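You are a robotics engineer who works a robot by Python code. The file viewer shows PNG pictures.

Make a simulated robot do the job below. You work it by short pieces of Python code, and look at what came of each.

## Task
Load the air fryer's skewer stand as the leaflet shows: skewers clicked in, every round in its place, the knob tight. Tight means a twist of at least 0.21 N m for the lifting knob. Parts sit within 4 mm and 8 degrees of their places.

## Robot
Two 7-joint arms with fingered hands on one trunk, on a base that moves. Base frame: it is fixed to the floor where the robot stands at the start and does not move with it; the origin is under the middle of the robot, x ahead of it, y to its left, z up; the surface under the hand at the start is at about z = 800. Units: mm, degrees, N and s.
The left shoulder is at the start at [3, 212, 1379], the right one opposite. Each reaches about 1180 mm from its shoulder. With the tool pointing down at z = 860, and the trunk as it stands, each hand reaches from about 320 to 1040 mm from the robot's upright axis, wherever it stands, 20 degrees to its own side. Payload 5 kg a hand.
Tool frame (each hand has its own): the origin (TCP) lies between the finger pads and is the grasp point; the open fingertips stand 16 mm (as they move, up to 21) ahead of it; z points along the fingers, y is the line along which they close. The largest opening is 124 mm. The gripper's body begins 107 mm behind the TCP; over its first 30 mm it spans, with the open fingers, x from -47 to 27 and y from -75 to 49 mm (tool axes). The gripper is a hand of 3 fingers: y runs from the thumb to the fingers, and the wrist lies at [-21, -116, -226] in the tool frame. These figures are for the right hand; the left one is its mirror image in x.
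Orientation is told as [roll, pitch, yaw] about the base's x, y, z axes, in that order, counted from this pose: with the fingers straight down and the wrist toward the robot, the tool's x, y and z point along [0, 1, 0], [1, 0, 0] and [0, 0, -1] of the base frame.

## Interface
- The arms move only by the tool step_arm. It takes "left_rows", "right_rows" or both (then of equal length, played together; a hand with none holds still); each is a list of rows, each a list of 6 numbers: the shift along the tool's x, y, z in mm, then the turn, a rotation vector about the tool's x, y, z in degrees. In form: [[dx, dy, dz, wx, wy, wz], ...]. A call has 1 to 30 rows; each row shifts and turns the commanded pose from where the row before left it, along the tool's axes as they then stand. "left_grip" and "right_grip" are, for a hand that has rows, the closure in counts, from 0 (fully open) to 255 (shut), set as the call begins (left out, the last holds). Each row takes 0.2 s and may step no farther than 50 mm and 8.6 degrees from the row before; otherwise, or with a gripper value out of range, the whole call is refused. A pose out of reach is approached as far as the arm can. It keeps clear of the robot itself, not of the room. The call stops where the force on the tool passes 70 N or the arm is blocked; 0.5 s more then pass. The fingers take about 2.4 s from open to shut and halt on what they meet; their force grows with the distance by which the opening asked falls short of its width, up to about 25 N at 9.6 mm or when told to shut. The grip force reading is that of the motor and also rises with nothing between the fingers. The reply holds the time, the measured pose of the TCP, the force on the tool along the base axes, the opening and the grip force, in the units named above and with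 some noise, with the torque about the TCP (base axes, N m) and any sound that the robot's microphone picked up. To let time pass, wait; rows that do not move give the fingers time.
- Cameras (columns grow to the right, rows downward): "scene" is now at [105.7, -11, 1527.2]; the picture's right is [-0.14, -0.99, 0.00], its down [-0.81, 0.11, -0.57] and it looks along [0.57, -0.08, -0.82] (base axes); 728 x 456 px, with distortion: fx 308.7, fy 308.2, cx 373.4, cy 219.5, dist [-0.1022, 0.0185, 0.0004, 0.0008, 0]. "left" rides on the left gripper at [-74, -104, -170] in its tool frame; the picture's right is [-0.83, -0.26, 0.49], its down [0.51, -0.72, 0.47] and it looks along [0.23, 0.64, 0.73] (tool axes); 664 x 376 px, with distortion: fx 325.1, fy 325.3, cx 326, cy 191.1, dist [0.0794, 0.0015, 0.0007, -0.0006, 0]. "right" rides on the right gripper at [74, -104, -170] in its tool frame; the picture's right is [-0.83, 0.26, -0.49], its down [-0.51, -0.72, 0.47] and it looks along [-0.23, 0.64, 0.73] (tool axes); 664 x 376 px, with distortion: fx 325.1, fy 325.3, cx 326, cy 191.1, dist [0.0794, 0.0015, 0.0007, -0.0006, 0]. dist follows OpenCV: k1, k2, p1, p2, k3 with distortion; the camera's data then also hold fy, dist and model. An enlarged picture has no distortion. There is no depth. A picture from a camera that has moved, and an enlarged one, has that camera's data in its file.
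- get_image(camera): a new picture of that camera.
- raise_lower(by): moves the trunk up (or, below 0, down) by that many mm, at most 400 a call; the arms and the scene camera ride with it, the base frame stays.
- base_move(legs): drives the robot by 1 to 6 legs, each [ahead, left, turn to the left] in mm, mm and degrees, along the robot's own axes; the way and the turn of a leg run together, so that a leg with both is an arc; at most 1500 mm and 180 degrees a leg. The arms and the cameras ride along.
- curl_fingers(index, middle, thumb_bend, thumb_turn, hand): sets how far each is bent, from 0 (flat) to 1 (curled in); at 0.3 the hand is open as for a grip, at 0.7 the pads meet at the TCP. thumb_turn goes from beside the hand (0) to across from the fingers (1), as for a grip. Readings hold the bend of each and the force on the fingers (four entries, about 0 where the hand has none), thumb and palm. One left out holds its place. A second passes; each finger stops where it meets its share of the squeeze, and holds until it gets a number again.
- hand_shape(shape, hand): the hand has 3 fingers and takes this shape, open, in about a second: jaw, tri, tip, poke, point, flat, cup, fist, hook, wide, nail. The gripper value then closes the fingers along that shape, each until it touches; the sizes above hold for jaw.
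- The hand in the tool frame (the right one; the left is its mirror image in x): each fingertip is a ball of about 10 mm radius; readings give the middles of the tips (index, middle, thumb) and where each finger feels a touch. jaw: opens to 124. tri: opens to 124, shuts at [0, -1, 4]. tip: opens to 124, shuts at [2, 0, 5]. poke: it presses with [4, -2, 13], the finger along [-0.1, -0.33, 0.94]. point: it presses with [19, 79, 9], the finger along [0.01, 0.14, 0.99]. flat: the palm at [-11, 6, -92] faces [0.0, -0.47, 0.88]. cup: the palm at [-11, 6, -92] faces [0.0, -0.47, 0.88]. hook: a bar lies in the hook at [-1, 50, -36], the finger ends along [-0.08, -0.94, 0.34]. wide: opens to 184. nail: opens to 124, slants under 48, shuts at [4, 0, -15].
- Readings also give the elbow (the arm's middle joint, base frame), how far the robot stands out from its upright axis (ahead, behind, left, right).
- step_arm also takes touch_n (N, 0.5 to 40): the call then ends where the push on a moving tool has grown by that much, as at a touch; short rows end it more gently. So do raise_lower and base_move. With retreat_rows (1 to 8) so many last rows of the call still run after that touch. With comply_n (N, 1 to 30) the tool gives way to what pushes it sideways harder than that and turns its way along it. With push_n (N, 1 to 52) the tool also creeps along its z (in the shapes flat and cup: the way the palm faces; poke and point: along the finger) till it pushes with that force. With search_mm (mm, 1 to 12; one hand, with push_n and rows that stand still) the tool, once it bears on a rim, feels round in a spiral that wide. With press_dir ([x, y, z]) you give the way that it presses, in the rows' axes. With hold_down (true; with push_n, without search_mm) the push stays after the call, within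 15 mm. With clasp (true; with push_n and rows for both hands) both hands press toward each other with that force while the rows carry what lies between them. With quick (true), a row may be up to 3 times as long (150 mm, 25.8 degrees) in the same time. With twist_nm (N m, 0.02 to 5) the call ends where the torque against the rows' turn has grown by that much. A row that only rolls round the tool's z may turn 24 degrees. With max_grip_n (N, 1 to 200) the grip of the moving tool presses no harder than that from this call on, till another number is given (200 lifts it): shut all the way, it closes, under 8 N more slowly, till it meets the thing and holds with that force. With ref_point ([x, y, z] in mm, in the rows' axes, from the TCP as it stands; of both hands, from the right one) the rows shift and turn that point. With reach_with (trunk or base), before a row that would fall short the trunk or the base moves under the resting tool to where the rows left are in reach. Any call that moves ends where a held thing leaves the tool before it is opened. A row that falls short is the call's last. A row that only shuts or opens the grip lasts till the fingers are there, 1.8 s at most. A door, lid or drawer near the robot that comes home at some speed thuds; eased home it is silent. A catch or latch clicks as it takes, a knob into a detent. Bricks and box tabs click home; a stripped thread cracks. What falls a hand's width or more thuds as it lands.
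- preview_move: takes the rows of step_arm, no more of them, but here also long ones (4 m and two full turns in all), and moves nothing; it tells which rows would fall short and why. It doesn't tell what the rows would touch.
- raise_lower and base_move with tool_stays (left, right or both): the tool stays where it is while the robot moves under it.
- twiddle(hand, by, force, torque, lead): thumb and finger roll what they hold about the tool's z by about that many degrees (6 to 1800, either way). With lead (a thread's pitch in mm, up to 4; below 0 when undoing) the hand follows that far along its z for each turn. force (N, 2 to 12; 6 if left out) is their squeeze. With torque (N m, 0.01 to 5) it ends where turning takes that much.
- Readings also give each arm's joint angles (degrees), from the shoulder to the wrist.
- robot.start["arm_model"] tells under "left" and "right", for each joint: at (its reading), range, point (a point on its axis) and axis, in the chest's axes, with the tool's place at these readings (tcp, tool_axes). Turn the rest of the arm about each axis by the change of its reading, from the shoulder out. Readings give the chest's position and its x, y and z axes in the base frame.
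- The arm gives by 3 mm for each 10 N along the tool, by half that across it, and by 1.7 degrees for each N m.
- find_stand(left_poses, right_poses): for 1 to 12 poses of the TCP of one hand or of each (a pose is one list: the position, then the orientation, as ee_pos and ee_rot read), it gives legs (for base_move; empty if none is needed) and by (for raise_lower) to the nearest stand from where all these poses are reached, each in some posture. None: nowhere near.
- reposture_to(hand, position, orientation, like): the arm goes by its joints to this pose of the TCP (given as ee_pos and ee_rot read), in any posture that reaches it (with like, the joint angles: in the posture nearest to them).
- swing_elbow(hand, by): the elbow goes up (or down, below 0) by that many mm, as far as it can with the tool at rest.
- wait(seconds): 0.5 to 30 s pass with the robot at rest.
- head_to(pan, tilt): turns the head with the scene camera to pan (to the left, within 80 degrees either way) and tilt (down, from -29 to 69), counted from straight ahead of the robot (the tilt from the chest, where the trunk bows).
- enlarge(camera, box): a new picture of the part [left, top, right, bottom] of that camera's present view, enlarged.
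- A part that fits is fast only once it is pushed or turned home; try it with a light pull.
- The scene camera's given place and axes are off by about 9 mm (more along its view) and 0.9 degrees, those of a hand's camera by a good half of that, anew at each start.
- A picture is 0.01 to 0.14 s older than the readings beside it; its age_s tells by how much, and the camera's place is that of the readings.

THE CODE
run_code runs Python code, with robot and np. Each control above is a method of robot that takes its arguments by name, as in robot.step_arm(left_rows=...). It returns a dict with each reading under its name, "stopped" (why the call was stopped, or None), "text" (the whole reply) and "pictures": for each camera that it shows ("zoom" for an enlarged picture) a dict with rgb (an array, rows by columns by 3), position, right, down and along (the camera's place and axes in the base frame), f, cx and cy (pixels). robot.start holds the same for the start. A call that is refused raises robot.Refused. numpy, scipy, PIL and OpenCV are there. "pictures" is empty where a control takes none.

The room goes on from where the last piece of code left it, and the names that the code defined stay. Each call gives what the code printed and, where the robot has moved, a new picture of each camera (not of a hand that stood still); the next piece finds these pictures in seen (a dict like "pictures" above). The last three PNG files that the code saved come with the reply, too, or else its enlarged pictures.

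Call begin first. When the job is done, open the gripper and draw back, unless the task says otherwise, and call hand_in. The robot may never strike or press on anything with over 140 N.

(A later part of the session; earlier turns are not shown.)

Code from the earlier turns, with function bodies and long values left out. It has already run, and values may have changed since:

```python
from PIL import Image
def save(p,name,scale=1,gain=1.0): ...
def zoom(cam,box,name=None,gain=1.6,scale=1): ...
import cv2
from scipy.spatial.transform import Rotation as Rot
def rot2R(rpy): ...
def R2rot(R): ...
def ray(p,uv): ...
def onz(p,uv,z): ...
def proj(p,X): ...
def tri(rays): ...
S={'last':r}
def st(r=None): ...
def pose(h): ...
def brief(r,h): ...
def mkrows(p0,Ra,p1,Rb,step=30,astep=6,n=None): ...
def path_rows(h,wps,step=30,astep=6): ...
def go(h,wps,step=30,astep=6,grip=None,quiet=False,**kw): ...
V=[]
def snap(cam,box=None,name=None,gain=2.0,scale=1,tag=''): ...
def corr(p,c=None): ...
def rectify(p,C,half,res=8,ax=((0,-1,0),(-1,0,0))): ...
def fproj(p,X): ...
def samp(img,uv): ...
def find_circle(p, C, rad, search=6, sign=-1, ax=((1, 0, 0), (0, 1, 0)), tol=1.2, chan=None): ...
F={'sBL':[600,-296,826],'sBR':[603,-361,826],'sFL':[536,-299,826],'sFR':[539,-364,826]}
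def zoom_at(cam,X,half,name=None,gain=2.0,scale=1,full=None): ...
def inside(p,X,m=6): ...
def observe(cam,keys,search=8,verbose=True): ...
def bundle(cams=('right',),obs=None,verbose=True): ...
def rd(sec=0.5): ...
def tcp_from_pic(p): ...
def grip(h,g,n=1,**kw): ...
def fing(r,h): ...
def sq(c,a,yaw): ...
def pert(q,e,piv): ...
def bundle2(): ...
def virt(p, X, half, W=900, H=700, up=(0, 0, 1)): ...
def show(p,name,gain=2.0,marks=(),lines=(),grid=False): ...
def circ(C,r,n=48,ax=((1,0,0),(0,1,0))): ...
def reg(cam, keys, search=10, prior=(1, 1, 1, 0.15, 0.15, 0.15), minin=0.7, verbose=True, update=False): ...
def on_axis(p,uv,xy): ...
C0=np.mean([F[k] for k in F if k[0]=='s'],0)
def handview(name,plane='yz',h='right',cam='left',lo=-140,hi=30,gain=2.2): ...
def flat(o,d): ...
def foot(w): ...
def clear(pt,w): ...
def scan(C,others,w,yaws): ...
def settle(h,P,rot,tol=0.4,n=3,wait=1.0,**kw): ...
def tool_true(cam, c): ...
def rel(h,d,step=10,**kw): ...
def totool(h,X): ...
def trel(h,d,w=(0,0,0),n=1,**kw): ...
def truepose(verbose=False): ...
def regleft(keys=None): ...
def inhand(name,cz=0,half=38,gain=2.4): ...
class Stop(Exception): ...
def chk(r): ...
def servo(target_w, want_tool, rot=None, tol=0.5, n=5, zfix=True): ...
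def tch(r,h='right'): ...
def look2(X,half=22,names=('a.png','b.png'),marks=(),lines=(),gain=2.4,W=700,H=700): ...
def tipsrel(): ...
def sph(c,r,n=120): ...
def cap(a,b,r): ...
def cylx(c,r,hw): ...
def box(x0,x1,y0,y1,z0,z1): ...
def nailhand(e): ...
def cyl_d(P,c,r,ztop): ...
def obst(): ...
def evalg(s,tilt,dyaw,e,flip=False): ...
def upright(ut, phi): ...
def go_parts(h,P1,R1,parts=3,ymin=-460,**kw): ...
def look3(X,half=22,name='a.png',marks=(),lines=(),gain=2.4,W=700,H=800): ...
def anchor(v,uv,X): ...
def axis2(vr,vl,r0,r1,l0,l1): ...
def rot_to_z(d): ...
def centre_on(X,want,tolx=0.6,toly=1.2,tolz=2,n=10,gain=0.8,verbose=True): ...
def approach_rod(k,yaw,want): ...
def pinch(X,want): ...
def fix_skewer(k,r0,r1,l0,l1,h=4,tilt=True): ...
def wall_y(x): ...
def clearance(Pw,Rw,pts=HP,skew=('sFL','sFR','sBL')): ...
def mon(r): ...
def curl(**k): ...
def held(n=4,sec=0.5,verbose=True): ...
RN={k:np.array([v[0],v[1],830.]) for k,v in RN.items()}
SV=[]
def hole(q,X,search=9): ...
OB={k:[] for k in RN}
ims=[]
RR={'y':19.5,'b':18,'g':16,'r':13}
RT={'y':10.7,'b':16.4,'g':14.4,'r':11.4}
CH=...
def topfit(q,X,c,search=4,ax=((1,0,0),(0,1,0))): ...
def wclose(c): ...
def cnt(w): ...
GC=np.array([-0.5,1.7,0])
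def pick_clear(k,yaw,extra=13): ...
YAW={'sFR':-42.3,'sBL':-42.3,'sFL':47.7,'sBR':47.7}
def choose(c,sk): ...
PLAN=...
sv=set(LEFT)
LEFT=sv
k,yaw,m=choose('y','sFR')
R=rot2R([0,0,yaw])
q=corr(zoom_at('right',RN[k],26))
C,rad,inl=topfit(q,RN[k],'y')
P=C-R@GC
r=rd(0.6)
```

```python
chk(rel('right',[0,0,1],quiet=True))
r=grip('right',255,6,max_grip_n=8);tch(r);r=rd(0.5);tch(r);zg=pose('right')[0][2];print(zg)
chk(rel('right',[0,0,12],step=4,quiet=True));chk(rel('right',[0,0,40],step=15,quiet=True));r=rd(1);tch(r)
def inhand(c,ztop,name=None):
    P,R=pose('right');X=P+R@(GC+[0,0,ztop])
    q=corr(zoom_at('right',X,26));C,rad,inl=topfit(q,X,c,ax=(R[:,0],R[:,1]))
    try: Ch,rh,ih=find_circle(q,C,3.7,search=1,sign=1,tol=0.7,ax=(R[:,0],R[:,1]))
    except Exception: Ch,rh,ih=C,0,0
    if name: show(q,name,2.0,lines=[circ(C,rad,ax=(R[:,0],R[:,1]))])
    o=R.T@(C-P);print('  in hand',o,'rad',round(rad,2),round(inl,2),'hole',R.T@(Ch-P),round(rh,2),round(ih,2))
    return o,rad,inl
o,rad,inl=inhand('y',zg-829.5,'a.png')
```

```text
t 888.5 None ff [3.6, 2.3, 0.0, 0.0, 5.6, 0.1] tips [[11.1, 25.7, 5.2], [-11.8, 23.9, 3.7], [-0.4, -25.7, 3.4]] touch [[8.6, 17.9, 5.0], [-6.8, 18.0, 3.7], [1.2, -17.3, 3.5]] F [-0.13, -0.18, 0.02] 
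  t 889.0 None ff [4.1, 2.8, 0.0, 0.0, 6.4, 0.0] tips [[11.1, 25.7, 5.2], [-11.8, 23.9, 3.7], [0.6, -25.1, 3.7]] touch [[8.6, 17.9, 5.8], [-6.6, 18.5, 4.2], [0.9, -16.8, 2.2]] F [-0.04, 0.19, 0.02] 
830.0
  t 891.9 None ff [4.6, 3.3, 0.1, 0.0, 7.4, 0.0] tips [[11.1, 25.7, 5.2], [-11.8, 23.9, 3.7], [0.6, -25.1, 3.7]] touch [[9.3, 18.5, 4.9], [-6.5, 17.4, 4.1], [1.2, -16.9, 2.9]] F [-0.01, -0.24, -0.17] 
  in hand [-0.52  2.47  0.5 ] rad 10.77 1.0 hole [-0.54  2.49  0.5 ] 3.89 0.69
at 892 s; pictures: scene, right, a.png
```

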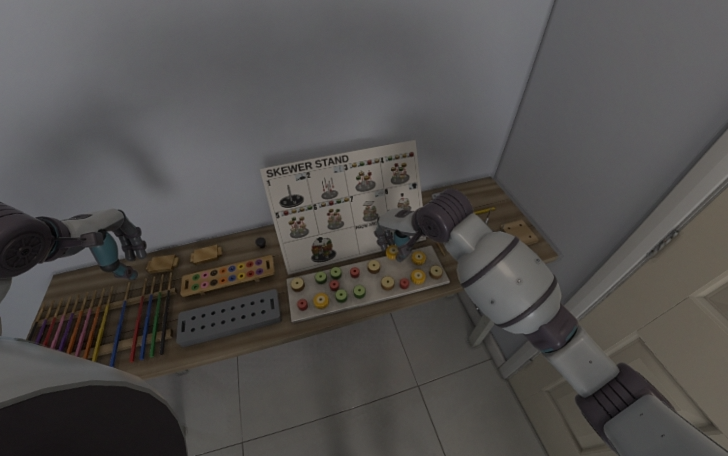

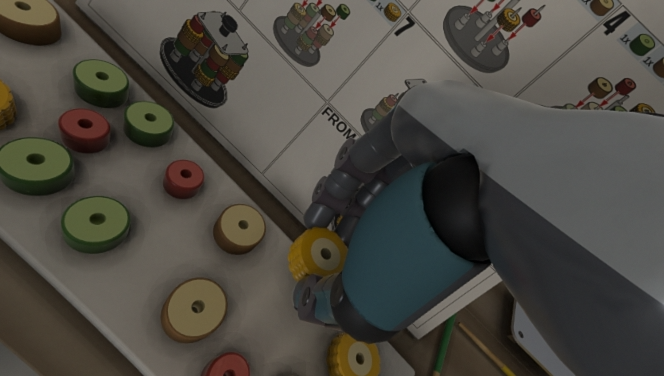

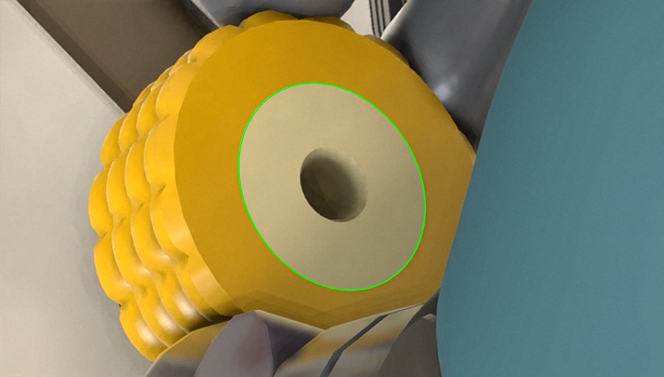

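```python
LEFT.discard(k)
TIP={s:F[s]+[0,0,99] for s in YAW}
def hover(sk,o,z=975):
    R=rot2R([0,0,YAW[sk]]);P=TIP[sk]-R@np.array([o[0],o[1],0]);p0,R0=pose('right')
    chk(go('right',[([p0[0],p0[1],max(p0[2],960)],None),([P[0],P[1],z],R)],step=25,astep=7,quiet=True));r=rd(1.2);tch(r);print('  elbow',r['right_elbow'],r['right_joint angles'])
def tipsview(name='a.png',c=None,half=7,keys=None):
    full=snap('right');ims=[];out={}
    for s,X in list(TIP.items())+[('stud',np.array([C0[0],C0[1],925]))]:
        if keys and s not in keys: continue
        uv=fproj(corr(full),X)[0]
        if not(10<uv[0]<654 and 10<uv[1]<366): continue
        z=zoom_at('right',X,half*1.6,full=full)
        if z is None: continue
        v=virt(corr(z,c),X,half,W=280,H=280);out[s]=v
        a=show(v,None,2.2,marks=[X]);cv2.putText(a,s,(5,20),0,0.7,(255,0,0),2);ims.append(a)
    Image.fromarray(np.hstack(ims)).save(name);return out
hover('sFR',o)
tv=tipsview()
```

```text
t 897.0 None ff [3.9, 2.9, 0.1, 0.0, 6.9, 0.0] tips [[12.9, 24.8, 5.3], [-11.8, 23.9, 3.7], [1.3, -25.8, 4.1]] touch [[10.7, 17.5, 5.0], [-6.8, 18.1, 4.3], [1.4, -16.1, 4.1]] F [0.12, -0.1, -0.41] 
  elbow [31.1, -352.2, 1026.3] [36.6, 30.2, -26.6, 106.6, 14.7, -91.8, 44.8]
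at 897 s; pictures: scene, right, a.png
```

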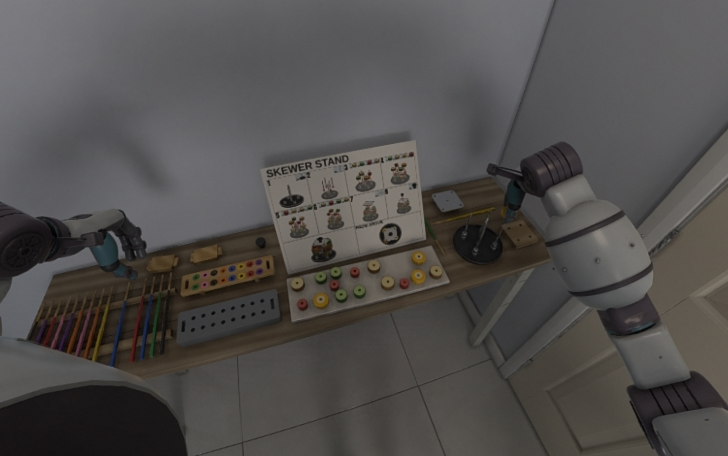

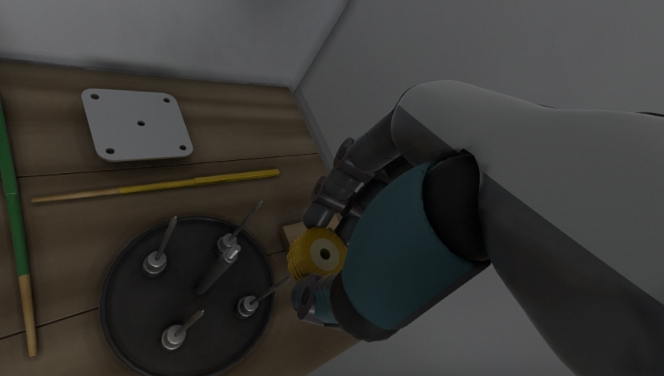

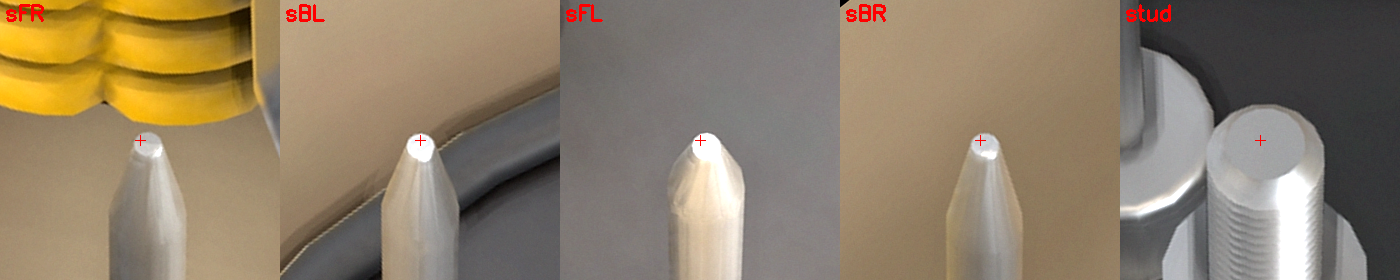

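```python
o2=np.array([0.1,2.1,0]);sk='sFR';R=rot2R([0,0,YAW[sk]]);P=TIP[sk]-R@o2
r=settle('right',np.array([P[0],P[1],947]),[0,0,YAW[sk]],tol=0.6,n=2,touch_n=2.5);print(r['right_ee_pos'],P)
r=go('right',[([P[0],P[1],920],R)],step=2,touch_n=2.5);r=rd(0.8);tch(r)
inhand('y',0.5,'a.png')
```

```text
[537.7, -361.2, 946.0] [ 536.12 -362.71  923.33]
t=903.3 stop=stopped in row 7 (right hand): the force on the tool changed by as much as was asked; the commanded pose now lies on the row's line, as far along as the tool got pos=[535.2, -361.0, 937.6] rot=[-0.2, 0.1, -42.6] F=[0.1, 0.0, 0.5] T=[0.02, -0.03, 0.01] w=30.5 ff=8.2 elbow=[22.5, -338.2, 1013.5]
   extra {'right_touch': [[9.7, 17.6, 5.0], [-7.0, 17.3, 5.4], [1.9, -16.5, 3.3]], "right joints allow a turn about the tool's z of": [50.0, -220.0], 'stopped in row 7 (right hand)': "the force on the tool changed by as much as was asked; the commanded pose now lies on the row's line, as far along as the tool got"}
  t 904.1 None ff [5.0, 3.0, 0.0, 0.0, 6.8, 0.0] tips [[12.9, 24.8, 5.3], [-11.6, 23.9, 4.7], [1.7, -26.0, 3.1]] touch [[9.9, 17.6, 4.9], [-7.2, 16.9, 5.3], [2.4, -17.0, 3.1]] F [-0.04, -0.08, 0.66] 
  in hand [-1.22  3.68  0.5 ] rad 10.86 1.0 hole [-1.31  3.61  0.5 ] 3.85 0.78
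at 904 s; pictures: scene, right, a.png
```

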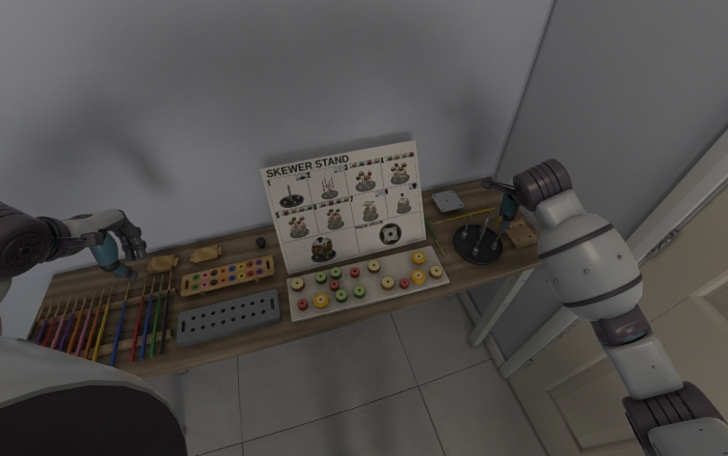

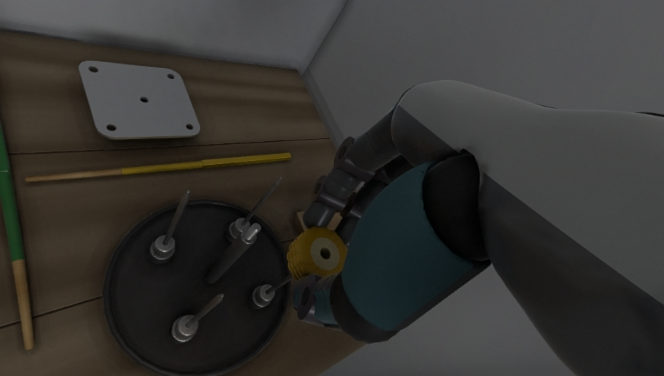

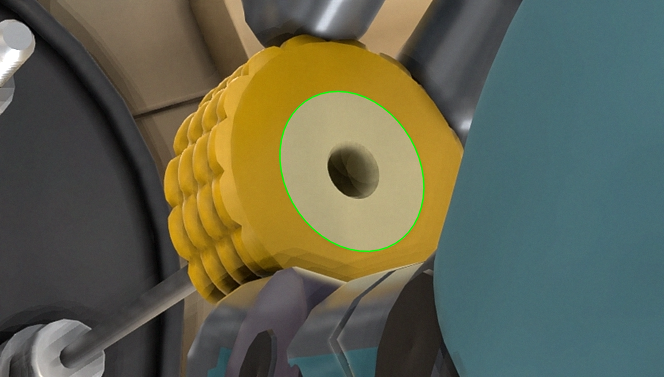

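```python
P,R=truepose();print('true',P,'read',pose('right')[0],S['cr']);print('tip in tool',R.T@(TIP['sFR']-P))
tv=tipsview('b.png',S['cr'],keys=['sBL','sFL','sBR','stud'])
X=TIP['sFR']+[0,0,0];v=virt(corr(zoom_at('right',X,36),S['cr']),X,32,W=900,H=900)
show(v,'a.png',2.2,marks=[X],lines=[[X,X-[0,0,80]]])
```

```text
true [ 535.97 -360.24  937.32] read [ 535.2 -361.1  937.7] [ 1.4   1.47  1.39 -0.01  0.54 -0.  ]
tip in tool [-1.56  3.89 13.99]
at 904 s; pictures: b.png, a.png
```

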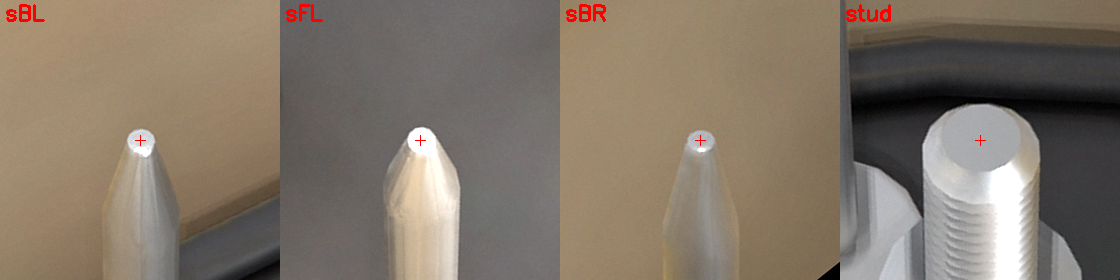

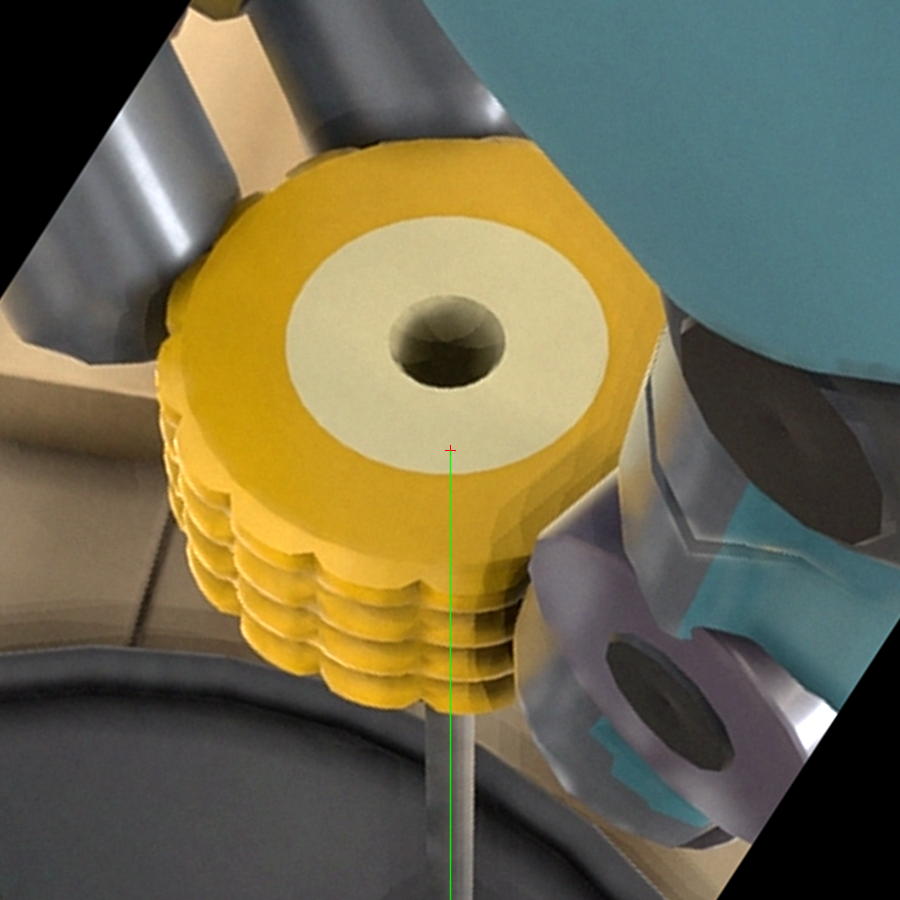

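```python
chk(rel('right',[0,0,14],step=4,quiet=True));rd(1)
inhand('y',0.5)
def rep(tag):
    r=rd(0.8);P,R=truepose();print(tag,'read',np.array(r['right_ee_pos']),'true',P.round(2),'d',(P-r['right_ee_pos']).round(2),r['right_ee_rot'])
rep('start')
for i in range(2): trel('right',[0,0,0]);rep('zero')
for i in range(3): trel('right',[0,0,-2],n=2);rep('up2')
for i in range(3): trel('right',[0,0,2],n=2);rep('dn2')
for i in range(2): trel('right',[0,0,-2],n=2,touch_n=3);rep('up2 t')
for i in range(2): trel('right',[0,0,2],n=2,touch_n=3);rep('dn2 t')
```

```text
in hand [-0.58  2.04  0.5 ] rad 10.79 1.0 hole [-0.65  2.    0.5 ] 3.84 0.81
start read [ 536.  -361.6  951.3] true [ 536.68 -361.08  951.7 ] d [0.68 0.52 0.4 ] [-0.2, 0.1, -42.6]
zero read [ 536.  -361.6  951.2] true [ 536.66 -361.07  951.6 ] d [0.66 0.53 0.4 ] [-0.2, 0.1, -42.6]
zero read [ 536.  -361.6  951.2] true [ 536.67 -361.08  951.62] d [0.67 0.52 0.42] [-0.2, 0.1, -42.6]
up2 read [ 537.5 -361.6  954.9] true [ 537.33 -361.94  955.5 ] d [-0.17 -0.34  0.6 ] [-0.2, 0.1, -42.6]
up2 read [ 536.  -361.7  955.5] true [ 536.61 -361.5   955.15] d [ 0.61  0.2  -0.35] [-0.2, 0.1, -42.6]
up2 read [ 535.4 -362.5  958.1] true [ 534.93 -361.59  957.88] d [-0.47  0.91 -0.22] [-0.2, 0.1, -42.6]
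dn2 read [ 537.1 -361.5  957.6] true [ 536.88 -360.9   956.54] d [-0.22  0.6  -1.06] [-0.2, 0.1, -42.6]
dn2 read [ 536.1 -362.1  953.9] true [ 534.86 -362.1   954.4 ] d [-1.24  0.    0.5 ] [-0.2, 0.1, -42.6]
dn2 read [ 537.2 -362.3  951.1] true [ 535.8  -363.71  951.19] d [-1.4  -1.41  0.09] [-0.2, 0.1, -42.6]
up2 t read [ 536.6 -362.   954. ] true [ 536.12 -361.47  954.58] d [-0.48  0.53  0.58] [-0.2, 0.1, -42.6]
up2 t read [ 535.5 -362.3  955.7] true [ 535.28 -362.43  956.37] d [-0.22 -0.13  0.67] [-0.2, 0.1, -42.6]
dn2 t read [ 535.6 -362.4  953.7] true [ 535.7  -362.94  953.96] d [ 0.1  -0.54  0.26] [-0.2, 0.1, -42.6]
dn2 t read [ 536.8 -362.5  952.5] true [ 536.92 -361.79  953.55] d [0.12 0.71 1.05] [-0.2, 0.1, -42.6]
at 924 s; pictures: scene, right, 2840_zoom.png, 2841_zoom.png, 2842_zoom.png
```

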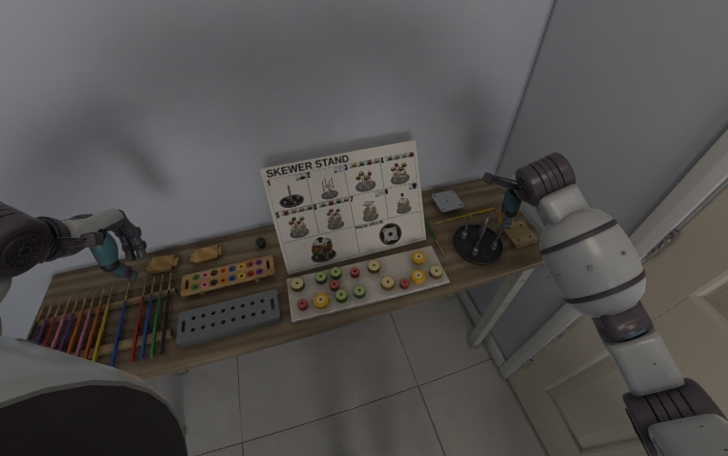

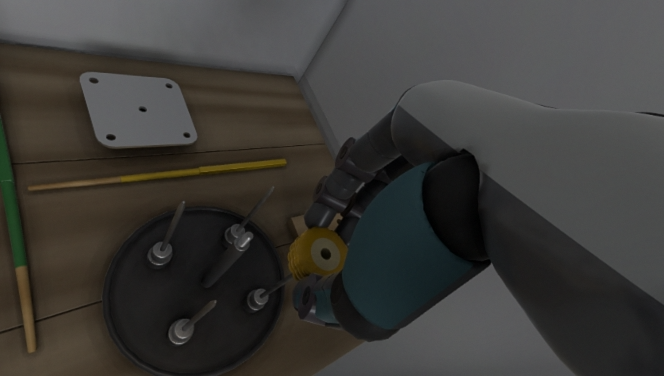

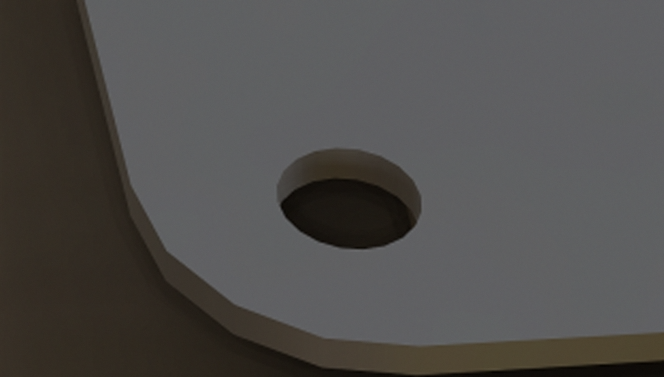

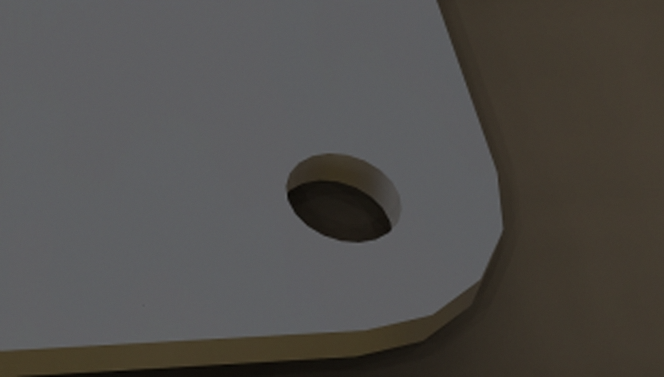

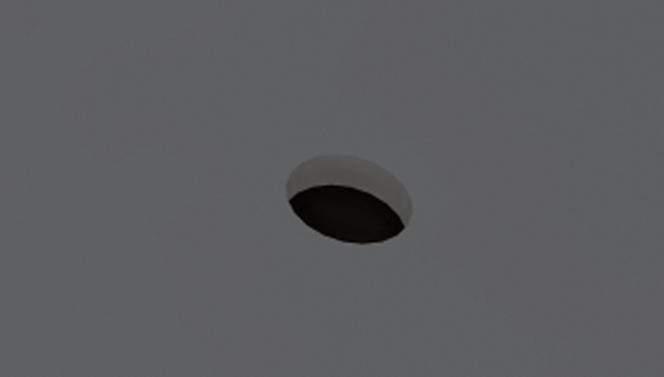

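```python
import re
CM={}
def cinit(h,v=0.6):
    P,R=pose(h);CM[h]=dict(P=P,R=R,v=np.ones(3)*v,vr=0.06)
def goc(h,wps,step=30,astep=6,grip=None,quiet=True,upd=True,**kw):
    c=CM[h];p,R=c['P'],c['R'];rows=[]
    for q,Q in wps:
        q=p if q is None else np.array(q,float);Q=R if Q is None else (rot2R(Q) if np.ndim(Q)==1 else Q)
        if np.linalg.norm(Rot.from_matrix(R.T@Q).as_rotvec())<np.radians(0.25): Q=R
        rows+=mkrows(p,R,q,Q,step,astep);p,R=q,Q
    while rows:
        ch=rows[:30];rows=rows[30:];a={h+'_rows':ch}
        if grip is not None:a[h+'_grip']=int(grip)
        r=st(robot.step_arm(**a,**kw));Pm,Rm=pose(h)
        n=len(ch)
        if r['stopped']:
            m=re.search(r'row (\d+)',r['stopped']);n=int(m.group(1)) if m else n
        L=0;A=0;d=np.zeros(3)
        for w in ch[:n]:
            d=c['R']@np.array(w[:3]);c['P']=c['P']+d;c['R']=c['R']@Rot.from_rotvec(np.radians(w[3:])).as_matrix();L+=np.linalg.norm(d);A+=np.linalg.norm(w[3:])
        if r['stopped']:
            if 'as much as was asked' in r['stopped'] and np.linalg.norm(d)>0 and A<0.3:
                u=d/np.linalg.norm(d);c['P']=c['P']+u*((Pm-c['P'])@u);c['v']=c['v']+0.6*u*u
            else: cinit(h)
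            break
        if np.linalg.norm(Pm-c['P'])>5: print('   !! tracking off',Pm-c['P']);cinit(h);continue
        c['v']=c['v']+(0.002*L)**2+0.005
        if upd and L>0:
            g=c['v']/(c['v']+0.5);c['P']=c['P']+g*(Pm-c['P']);c['v']=c['v']*(1-g)
        if upd and A>0.5:
            c['vr']+=0.002;g=c['vr']/(c['vr']+0.06);c['R']=c['R']@Rot.from_rotvec(g*Rot.from_matrix(c['R'].T@Rm).as_rotvec()).as_matrix();c['vr']*=1-g
    if not quiet: brief(r,h)
    return r
def relc(h,d,step=10,**kw): return goc(h,[(CM[h]['P']+np.array(d,float),None)],step=step,**kw)
cinit('right');CM['right']['P']=np.array([536.15,-362.0,951.6]);CM['right']['v'][:]=0.06
o2=np.array([-0.3,2.0,0]);P=TIP[sk]-CM['right']['R']@o2;print(P)
r=goc('right',[([P[0],P[1],946],None),([P[0],P[1],920],None)],step=2,touch_n=2.5,quiet=False);r=rd(0.8);tch(r)
inhand('y',0.5,'a.png');print(CM)
```

```text
[ 536.47 -362.47  923.33]
t=927.6 stop=None pos=[536.5, -363.2, 921.2] rot=[-0.2, 0.2, -42.6] F=[-0.6, -1.2, -0.6] T=[0.0, -0.02, -0.02] w=32.1 ff=5.8 elbow=[19.5, -331.4, 1009.0]
   extra {'right_touch': [[11.0, 17.3, 5.1], [-8.5, 16.9, 4.0], [1.1, -16.6, 2.9]], "right joints allow a turn about the tool's z of": [110.0, -220.0], 'heard': 'pop'}
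  t 928.4 None ff [3.7, 1.0, 0.1, 0.0, 4.6, 0.2] tips [[12.3, 24.5, 4.5], [-11.7, 24.0, 4.0], [1.9, -26.1, 2.8]] touch [[11.0, 17.7, 4.7], [-6.7, 16.9, 3.8], [1.6, -16.5, 2.8]] F [-0.13, 0.06, -0.05] 
  in hand [1.87 1.54 0.5 ] rad 10.86 1.0 hole [1.85 1.53 0.5 ] 3.88 0.86
{'right': {'P': array([ 536.47, -362.56,  920.15]), 'R': array([[ 0.68,  0.74, -0.  ],
       [ 0.74, -0.68, -0.  ],
       [-0.  , -0.  , -1.  ]]), 'v': array([0.06, 0.06, 0.06]), 'vr': 0.06}}
at 928 s; pictures: scene, right, a.png
```

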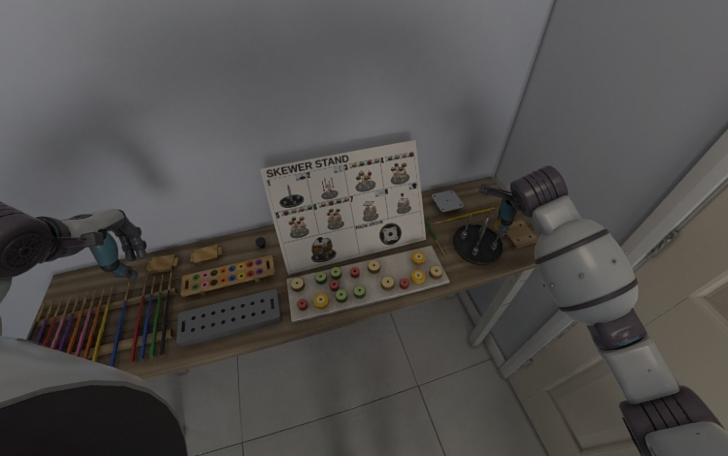

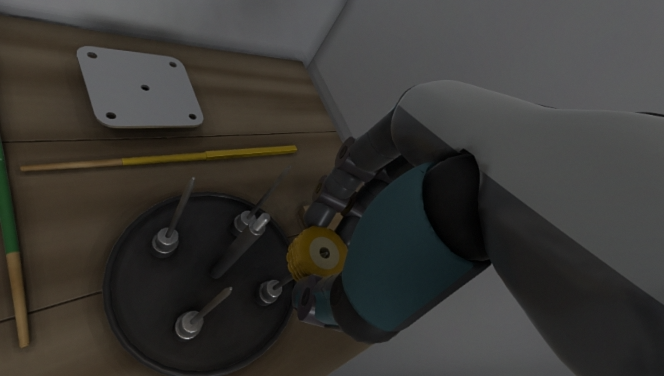

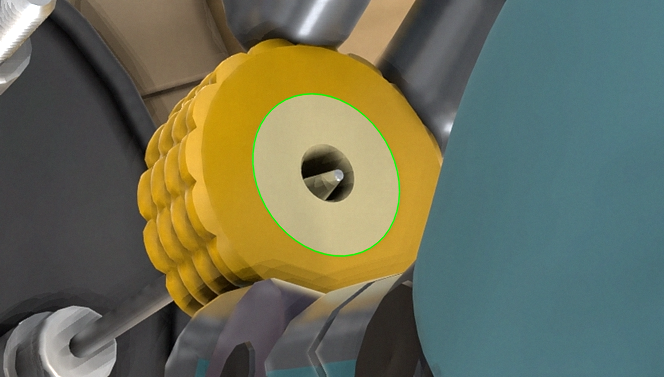

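```python
P,R=truepose(True);print('true',P,'read',pose('right')[0],S['cr']);print('tip in tool',R.T@(TIP['sFR']-P))
X=F['sFR']+[0,0,12];v=virt(corr(zoom_at('right',X,24),S['cr']),X,20,W=700,H=700)
a=show(v,None,2.2,marks=[X,F['sFR']],lines=[[X,X+[0,0,80]],circ(X,7),circ(F['sFR'],9)])
X=TIP['sFR'];v=virt(corr(zoom_at('right',X,24),S['cr']),X,20,W=700,H=700)
b=show(v,None,2.2,marks=[X],lines=[[X,X-[0,0,80]]])
Image.fromarray(np.hstack([a,b])).save('a.png')
p=zoom_at('scene',np.array([C0[0],C0[1],860]),70,name='b.png',gain=2.0,scale=2)
```

```text
sBL [0.41 0.53 0.  ] 8.97 0.69
   sBR [0.32 0.45 0.  ] 8.93 0.49
   sFL [0.35 0.61 0.  ] 8.98 0.76
   sFR [0.21 0.59 0.  ] 8.96 0.71
   pBL [1.09 0.07 0.  ] 3.57 0.83
   pBR [ 0.9 -0.1  0. ] 3.57 0.88
   pFL [0.81 0.21 0.  ] 3.56 0.94
   pFR [0.65 0.07 0.  ] 3.56 0.94
   pC [0.86 0.06 0.  ] 3.56 0.69
  reg right ['sFL', 'sFR', 'pBL', 'pBR', 'pFL', 'pFR'] [ 2.76  1.83  1.85 -0.04  0.54 -0.24] res [-0.    0.01  0.01 -0.    0.01  0.   -0.02 -0.    0.   -0.01 -0.01  0.  ]
true [ 536.48 -363.67  921.02] read [ 536.5 -363.1  921.2] [ 2.76  1.83  1.85 -0.04  0.54 -0.24]
tip in tool [ 0.56  1.18 -2.32]
at 928 s; pictures: a.png, b.png
```

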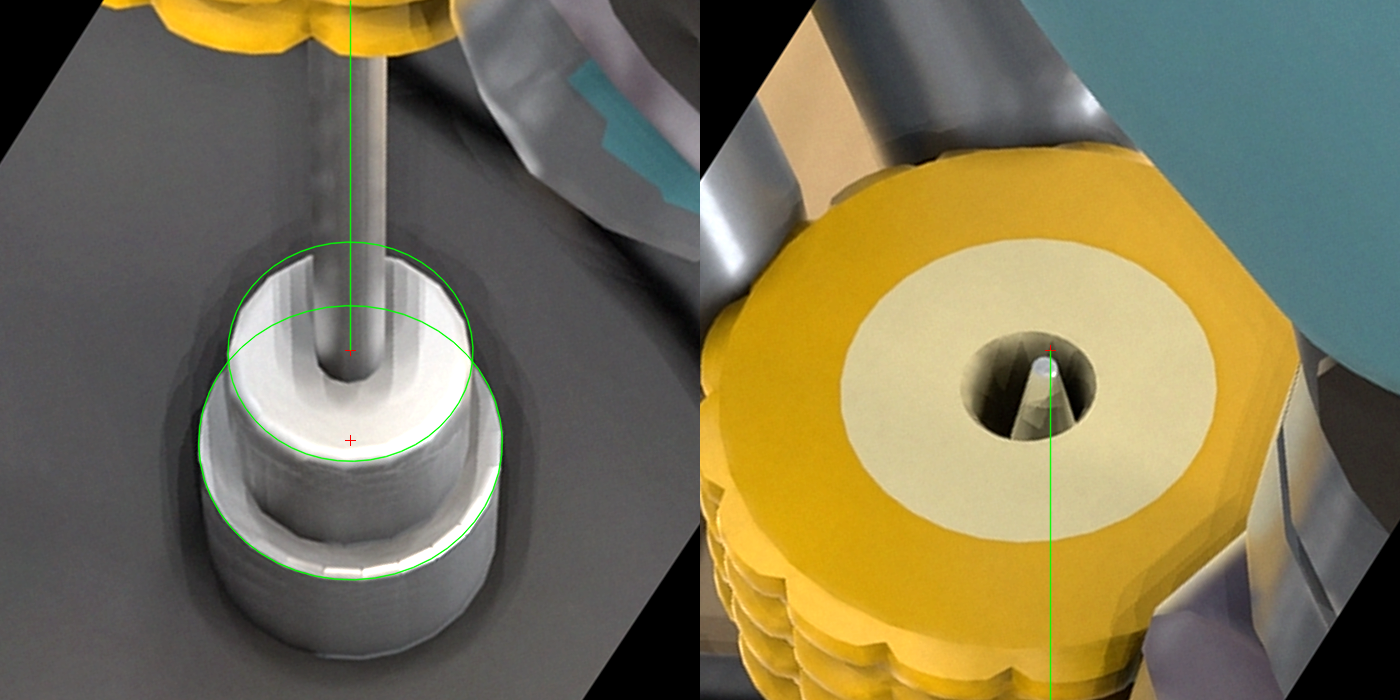

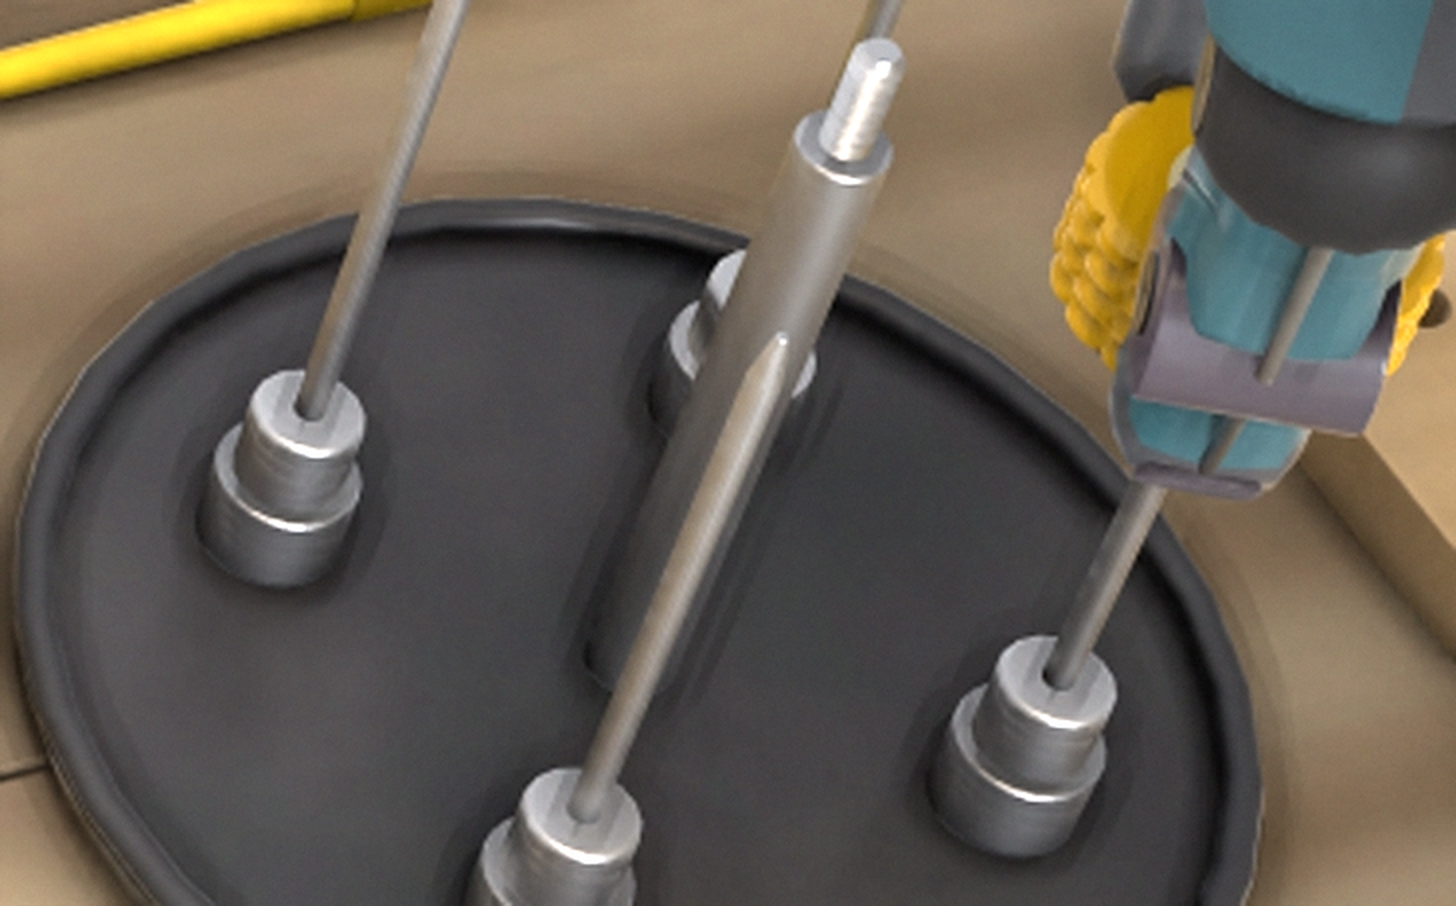

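```python
last=None
for p in V[-260:]:
    if p['cam']=='right':
        d=(p['ee_R'].T@(np.array(p['position'])-p['ee_pos'])).round(1)
        if last is None or np.abs(d-last).max()>0.15: print(p['id'],d,p['ee_pos'])
        last=d
```

```text
1920 [  74.1 -104.7 -172.5] [ 560.8 -251.2  975. ]
1925 [  74.7 -103.6 -173.4] [ 569.9 -131.5  940.3]
1931 [  72.5 -103.8 -171.3] [568.9  -8.4 942.3]
1940 [  72.9 -102.1 -171.3] [569.4 100.1 939.2]
1947 [  74.4 -104.7 -171.8] [511.6 109.1 939. ]
1954 [  73.9 -103.8 -172. ] [509.2   1.1 939.7]
1963 [  74.6 -103.  -171.1] [ 509.  -111.5  939.4]
1972 [  72.4 -103.8 -171.5] [ 511.3 -207.8  976.5]
1980 [  73.5 -105.3 -172.3] [562.2 -55.9 864.6]
1982 [  73.4 -103.8 -171.7] [561.6 -56.7 880.4]
1984 [  73.9 -105.4 -173.4] [ 536.9 -364.4  974.3]
1990 [  72.6 -103.2 -172.4] [ 535.2 -361.1  937.7]
2010 [  72.8 -104.4 -171.2] [ 536.  -361.6  951.3]
2045 [  73.  -105.4 -170. ] [ 537.5 -361.6  954.9]
2056 [  72.8 -104.7 -172. ] [ 536.  -361.7  955.5]
2067 [  74.4 -103.2 -171.8] [ 535.4 -362.5  958.1]
2078 [  72.1 -104.3 -171.6] [ 537.1 -361.5  957.6]
2089 [  74.9 -103.8 -171.3] [ 536.1 -362.1  953.9]
2100 [  74.7 -105.5 -172.2] [ 537.2 -362.3  951.1]
2111 [  73.1 -103.9 -171.1] [ 536.6 -362.   954. ]
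2122 [  74.3 -104.1 -171.6] [ 535.5 -362.3  955.7]
2133 [  74.6 -105.  -171.6] [ 535.6 -362.4  953.7]
2144 [  72.8 -104.9 -170.4] [ 536.8 -362.5  952.5]
2155 [  74.6 -105.  -171.5] [ 536.5 -363.1  921.2]
at 928 s; pictures: none, as the robot has not moved
```

```python
HEARD=[]
def st(r=None):
    if r is not None:
        S['last']=r
        if r.get('heard'): HEARD.append((r['t'],r['heard']));print('   HEARD',r['t'],r['heard'])
    return S['last']
rels=[];rots=[];last=None
for p in V:
    if p['cam']=='right' and 'ee_R' in p:
        q=corr(p);d=p['ee_R'].T@(q['position']-p['ee_pos'])
        if last is None or np.abs(d-last).max()>0.25:
            rels.append(d);rots.append(p['ee_R'].T@np.stack([q['right'],q['down'],q['along']],1))
        last=d
rels=np.array(rels);print(len(rels),np.median(rels,0),rels.mean(0),rels.std(0))
Rm=Rot.from_matrix(np.array(rots));MR=Rm.mean();print('rot scatter',np.degrees((MR.inv()*Rm).as_rotvec().std(0)))
MP=rels.mean(0);MR=MR.as_matrix()
def camat(p,P,R):
    q=dict(p);q['position']=P+R@MP;q['right'],q['down'],q['along']=(R@MR).T;return q
def pose_from(q):
    R=np.stack([q['right'],q['down'],q['along']],1)@MR.T;return q['position']-R@MP,R
def truepose(verbose=False):
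    c=reg('right',list(F),search=4,verbose=verbose);S['cr']=c
    return pose_from(corr(snap('right'),c))
def inhand(c,ztop,name=None,verbose=True):
    P,R=pose('right');X=GC+[0,0,ztop]
    q=camat(zoom_at('right',P+R@X,26),np.zeros(3),np.eye(3));C,rad,inl=topfit(q,X,c)
    if name: show(q,name,2.0,lines=[circ(C,rad)])
    if verbose: print('  in hand',C,'rad',round(rad,3),round(inl,2))
    return C,rad,inl
P,R=truepose();print(P,R2rot(R),CM['right']['P'],R2rot(CM['right']['R']));print('axis in tool',R.T@(TIP['sFR']-P))
inhand('y',0.5);inhand('y',-0.5)
```

```text
132 [  70.41 -103.64 -170.71] [  70.39 -103.67 -170.75] [0.88 0.94 0.79]
rot scatter [0.06 0.08 0.08]
[ 536.44 -362.36  921.19] [ -0.25   0.06 -42.53] [ 536.47 -362.56  920.15] [ -0.2   0.1 -42.6]
axis in tool [-0.38  2.1  -2.14]
  in hand [1.   2.35 0.5 ] rad 10.845 1.0
  in hand [ 1.41  1.73 -0.5 ] rad 10.778 1.0
at 928 s; pictures: 2876_zoom.png, 2879_zoom.png, 2881_zoom.png
```

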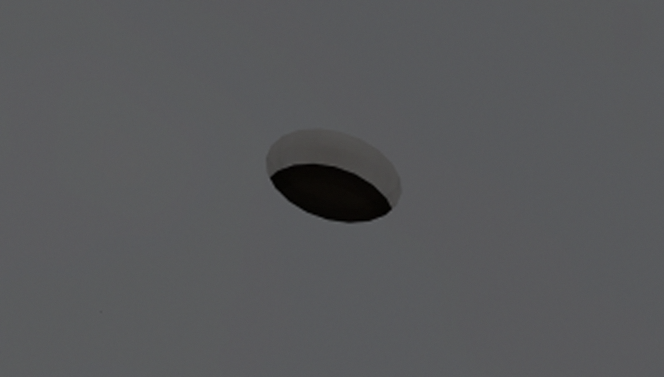

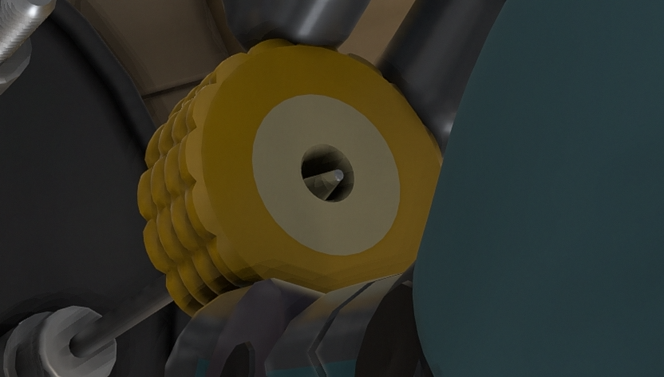

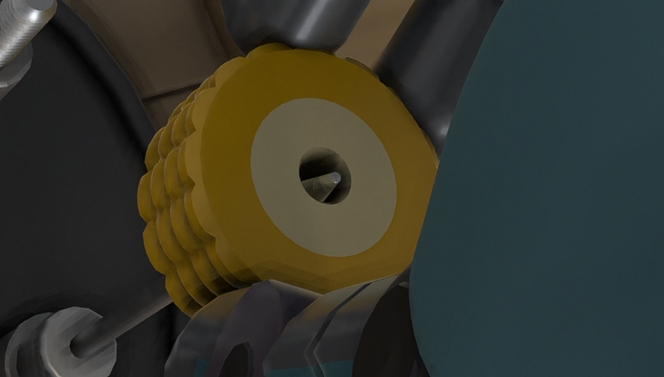

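```python
def csync(h='right'):
    P,R=truepose();d=P-CM[h]['P'];CM[h]['P']=P;CM[h]['v'][:]=0.04;CM[h]['R']=R;CM[h]['vr']=0.005;return d
print(csync())
o2=np.array([1.25,1.85,0]);P=TIP[sk]-CM['right']['R']@o2
r=goc('right',[([P[0],P[1],918],None)],step=1,touch_n=2.5,upd=False);r=rd(0.6);tch(r)
r=goc('right',[([P[0],P[1],858],None)],step=4,touch_n=2.5,upd=False,quiet=False);r=rd(0.8);tch(r)
if not r['stopped'] and CM['right']['P'][2]<859:
    r=goc('right',[([P[0],P[1],848],None)],step=0.7,touch_n=4,upd=False,quiet=False);r=rd(0.8);tch(r)
inhand('y',0,'a.png');print(truepose()[0],CM['right']['P'])
```

```text
[-0.03  0.21  1.04]
  t 930.1 None ff [3.8, 1.0, 0.0, 0.0, 4.5, 0.0] tips [[12.3, 24.5, 4.5], [-11.7, 24.0, 4.0], [1.9, -26.1, 2.8]] touch [[10.7, 17.8, 4.5], [-7.3, 17.9, 3.9], [1.9, -17.0, 2.5]] F [0.03, 0.02, -0.28] 
t=933.5 stop=None pos=[535.7, -365.2, 857.1] rot=[0.1, -0.3, -42.5] F=[0.7, -1.2, -0.3] T=[-0.01, 0.02, -0.02] w=32.2 ff=5.5 elbow=[1.7, -324.5, 996.3]
   extra {'right_touch': [[11.3, 18.2, 4.8], [-7.2, 17.6, 3.9], [1.3, -16.8, 3.7]], "right joints allow a turn about the tool's z of": [180.0, -220.0]}
  t 934.3 None ff [3.7, 1.0, 0.1, 0.0, 4.6, 0.0] tips [[12.3, 24.5, 4.5], [-11.7, 24.0, 4.0], [1.9, -26.1, 2.8]] touch [[11.4, 18.0, 5.7], [-7.1, 17.5, 4.4], [2.0, -17.1, 3.1]] F [-0.12, 0.17, 0.01] 
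   HEARD 937.5 snap
t=937.5 stop=stopped in row 13 (right hand): the force on the tool changed by as much as was asked; the commanded pose now lies on the row's line, as far along as the tool got pos=[535.9, -365.1, 851.0] rot=[0.1, -0.4, -42.4] F=[0.3, 0.1, 1.1] T=[0.0, -0.04, -0.02] w=30.5 ff=7.0 elbow=[2.6, -321.1, 998.0]
   extra {'right_touch': [[11.0, 18.5, 4.8], [-7.9, 16.9, 3.7], [2.2, -17.1, 4.5]], "right joints allow a turn about the tool's z of": [180.0, -220.0], 'heard': 'snap', 'stopped in row 13 (right hand)': "the force on the tool changed by as much as was asked; the commanded pose now lies on the row's line, as far along as the tool got"}
  t 938.3 None ff [4.0, 1.1, 0.0, 0.0, 5.3, 0.1] tips [[12.8, 24.8, 5.2], [-12.9, 23.6, 4.7], [-0.6, -25.8, 3.3]] touch [[11.9, 17.9, 5.4], [-7.2, 17.1, 5.0], [2.2, -16.5, 3.9]] F [-0.17, -0.09, 2.01] 
  in hand [1.24 2.06 0.  ] rad 10.777 0.94
[ 535.63 -364.6   851.78] [ 535.53 -363.72  851.  ]
at 938 s; pictures: scene, right, a.png
```

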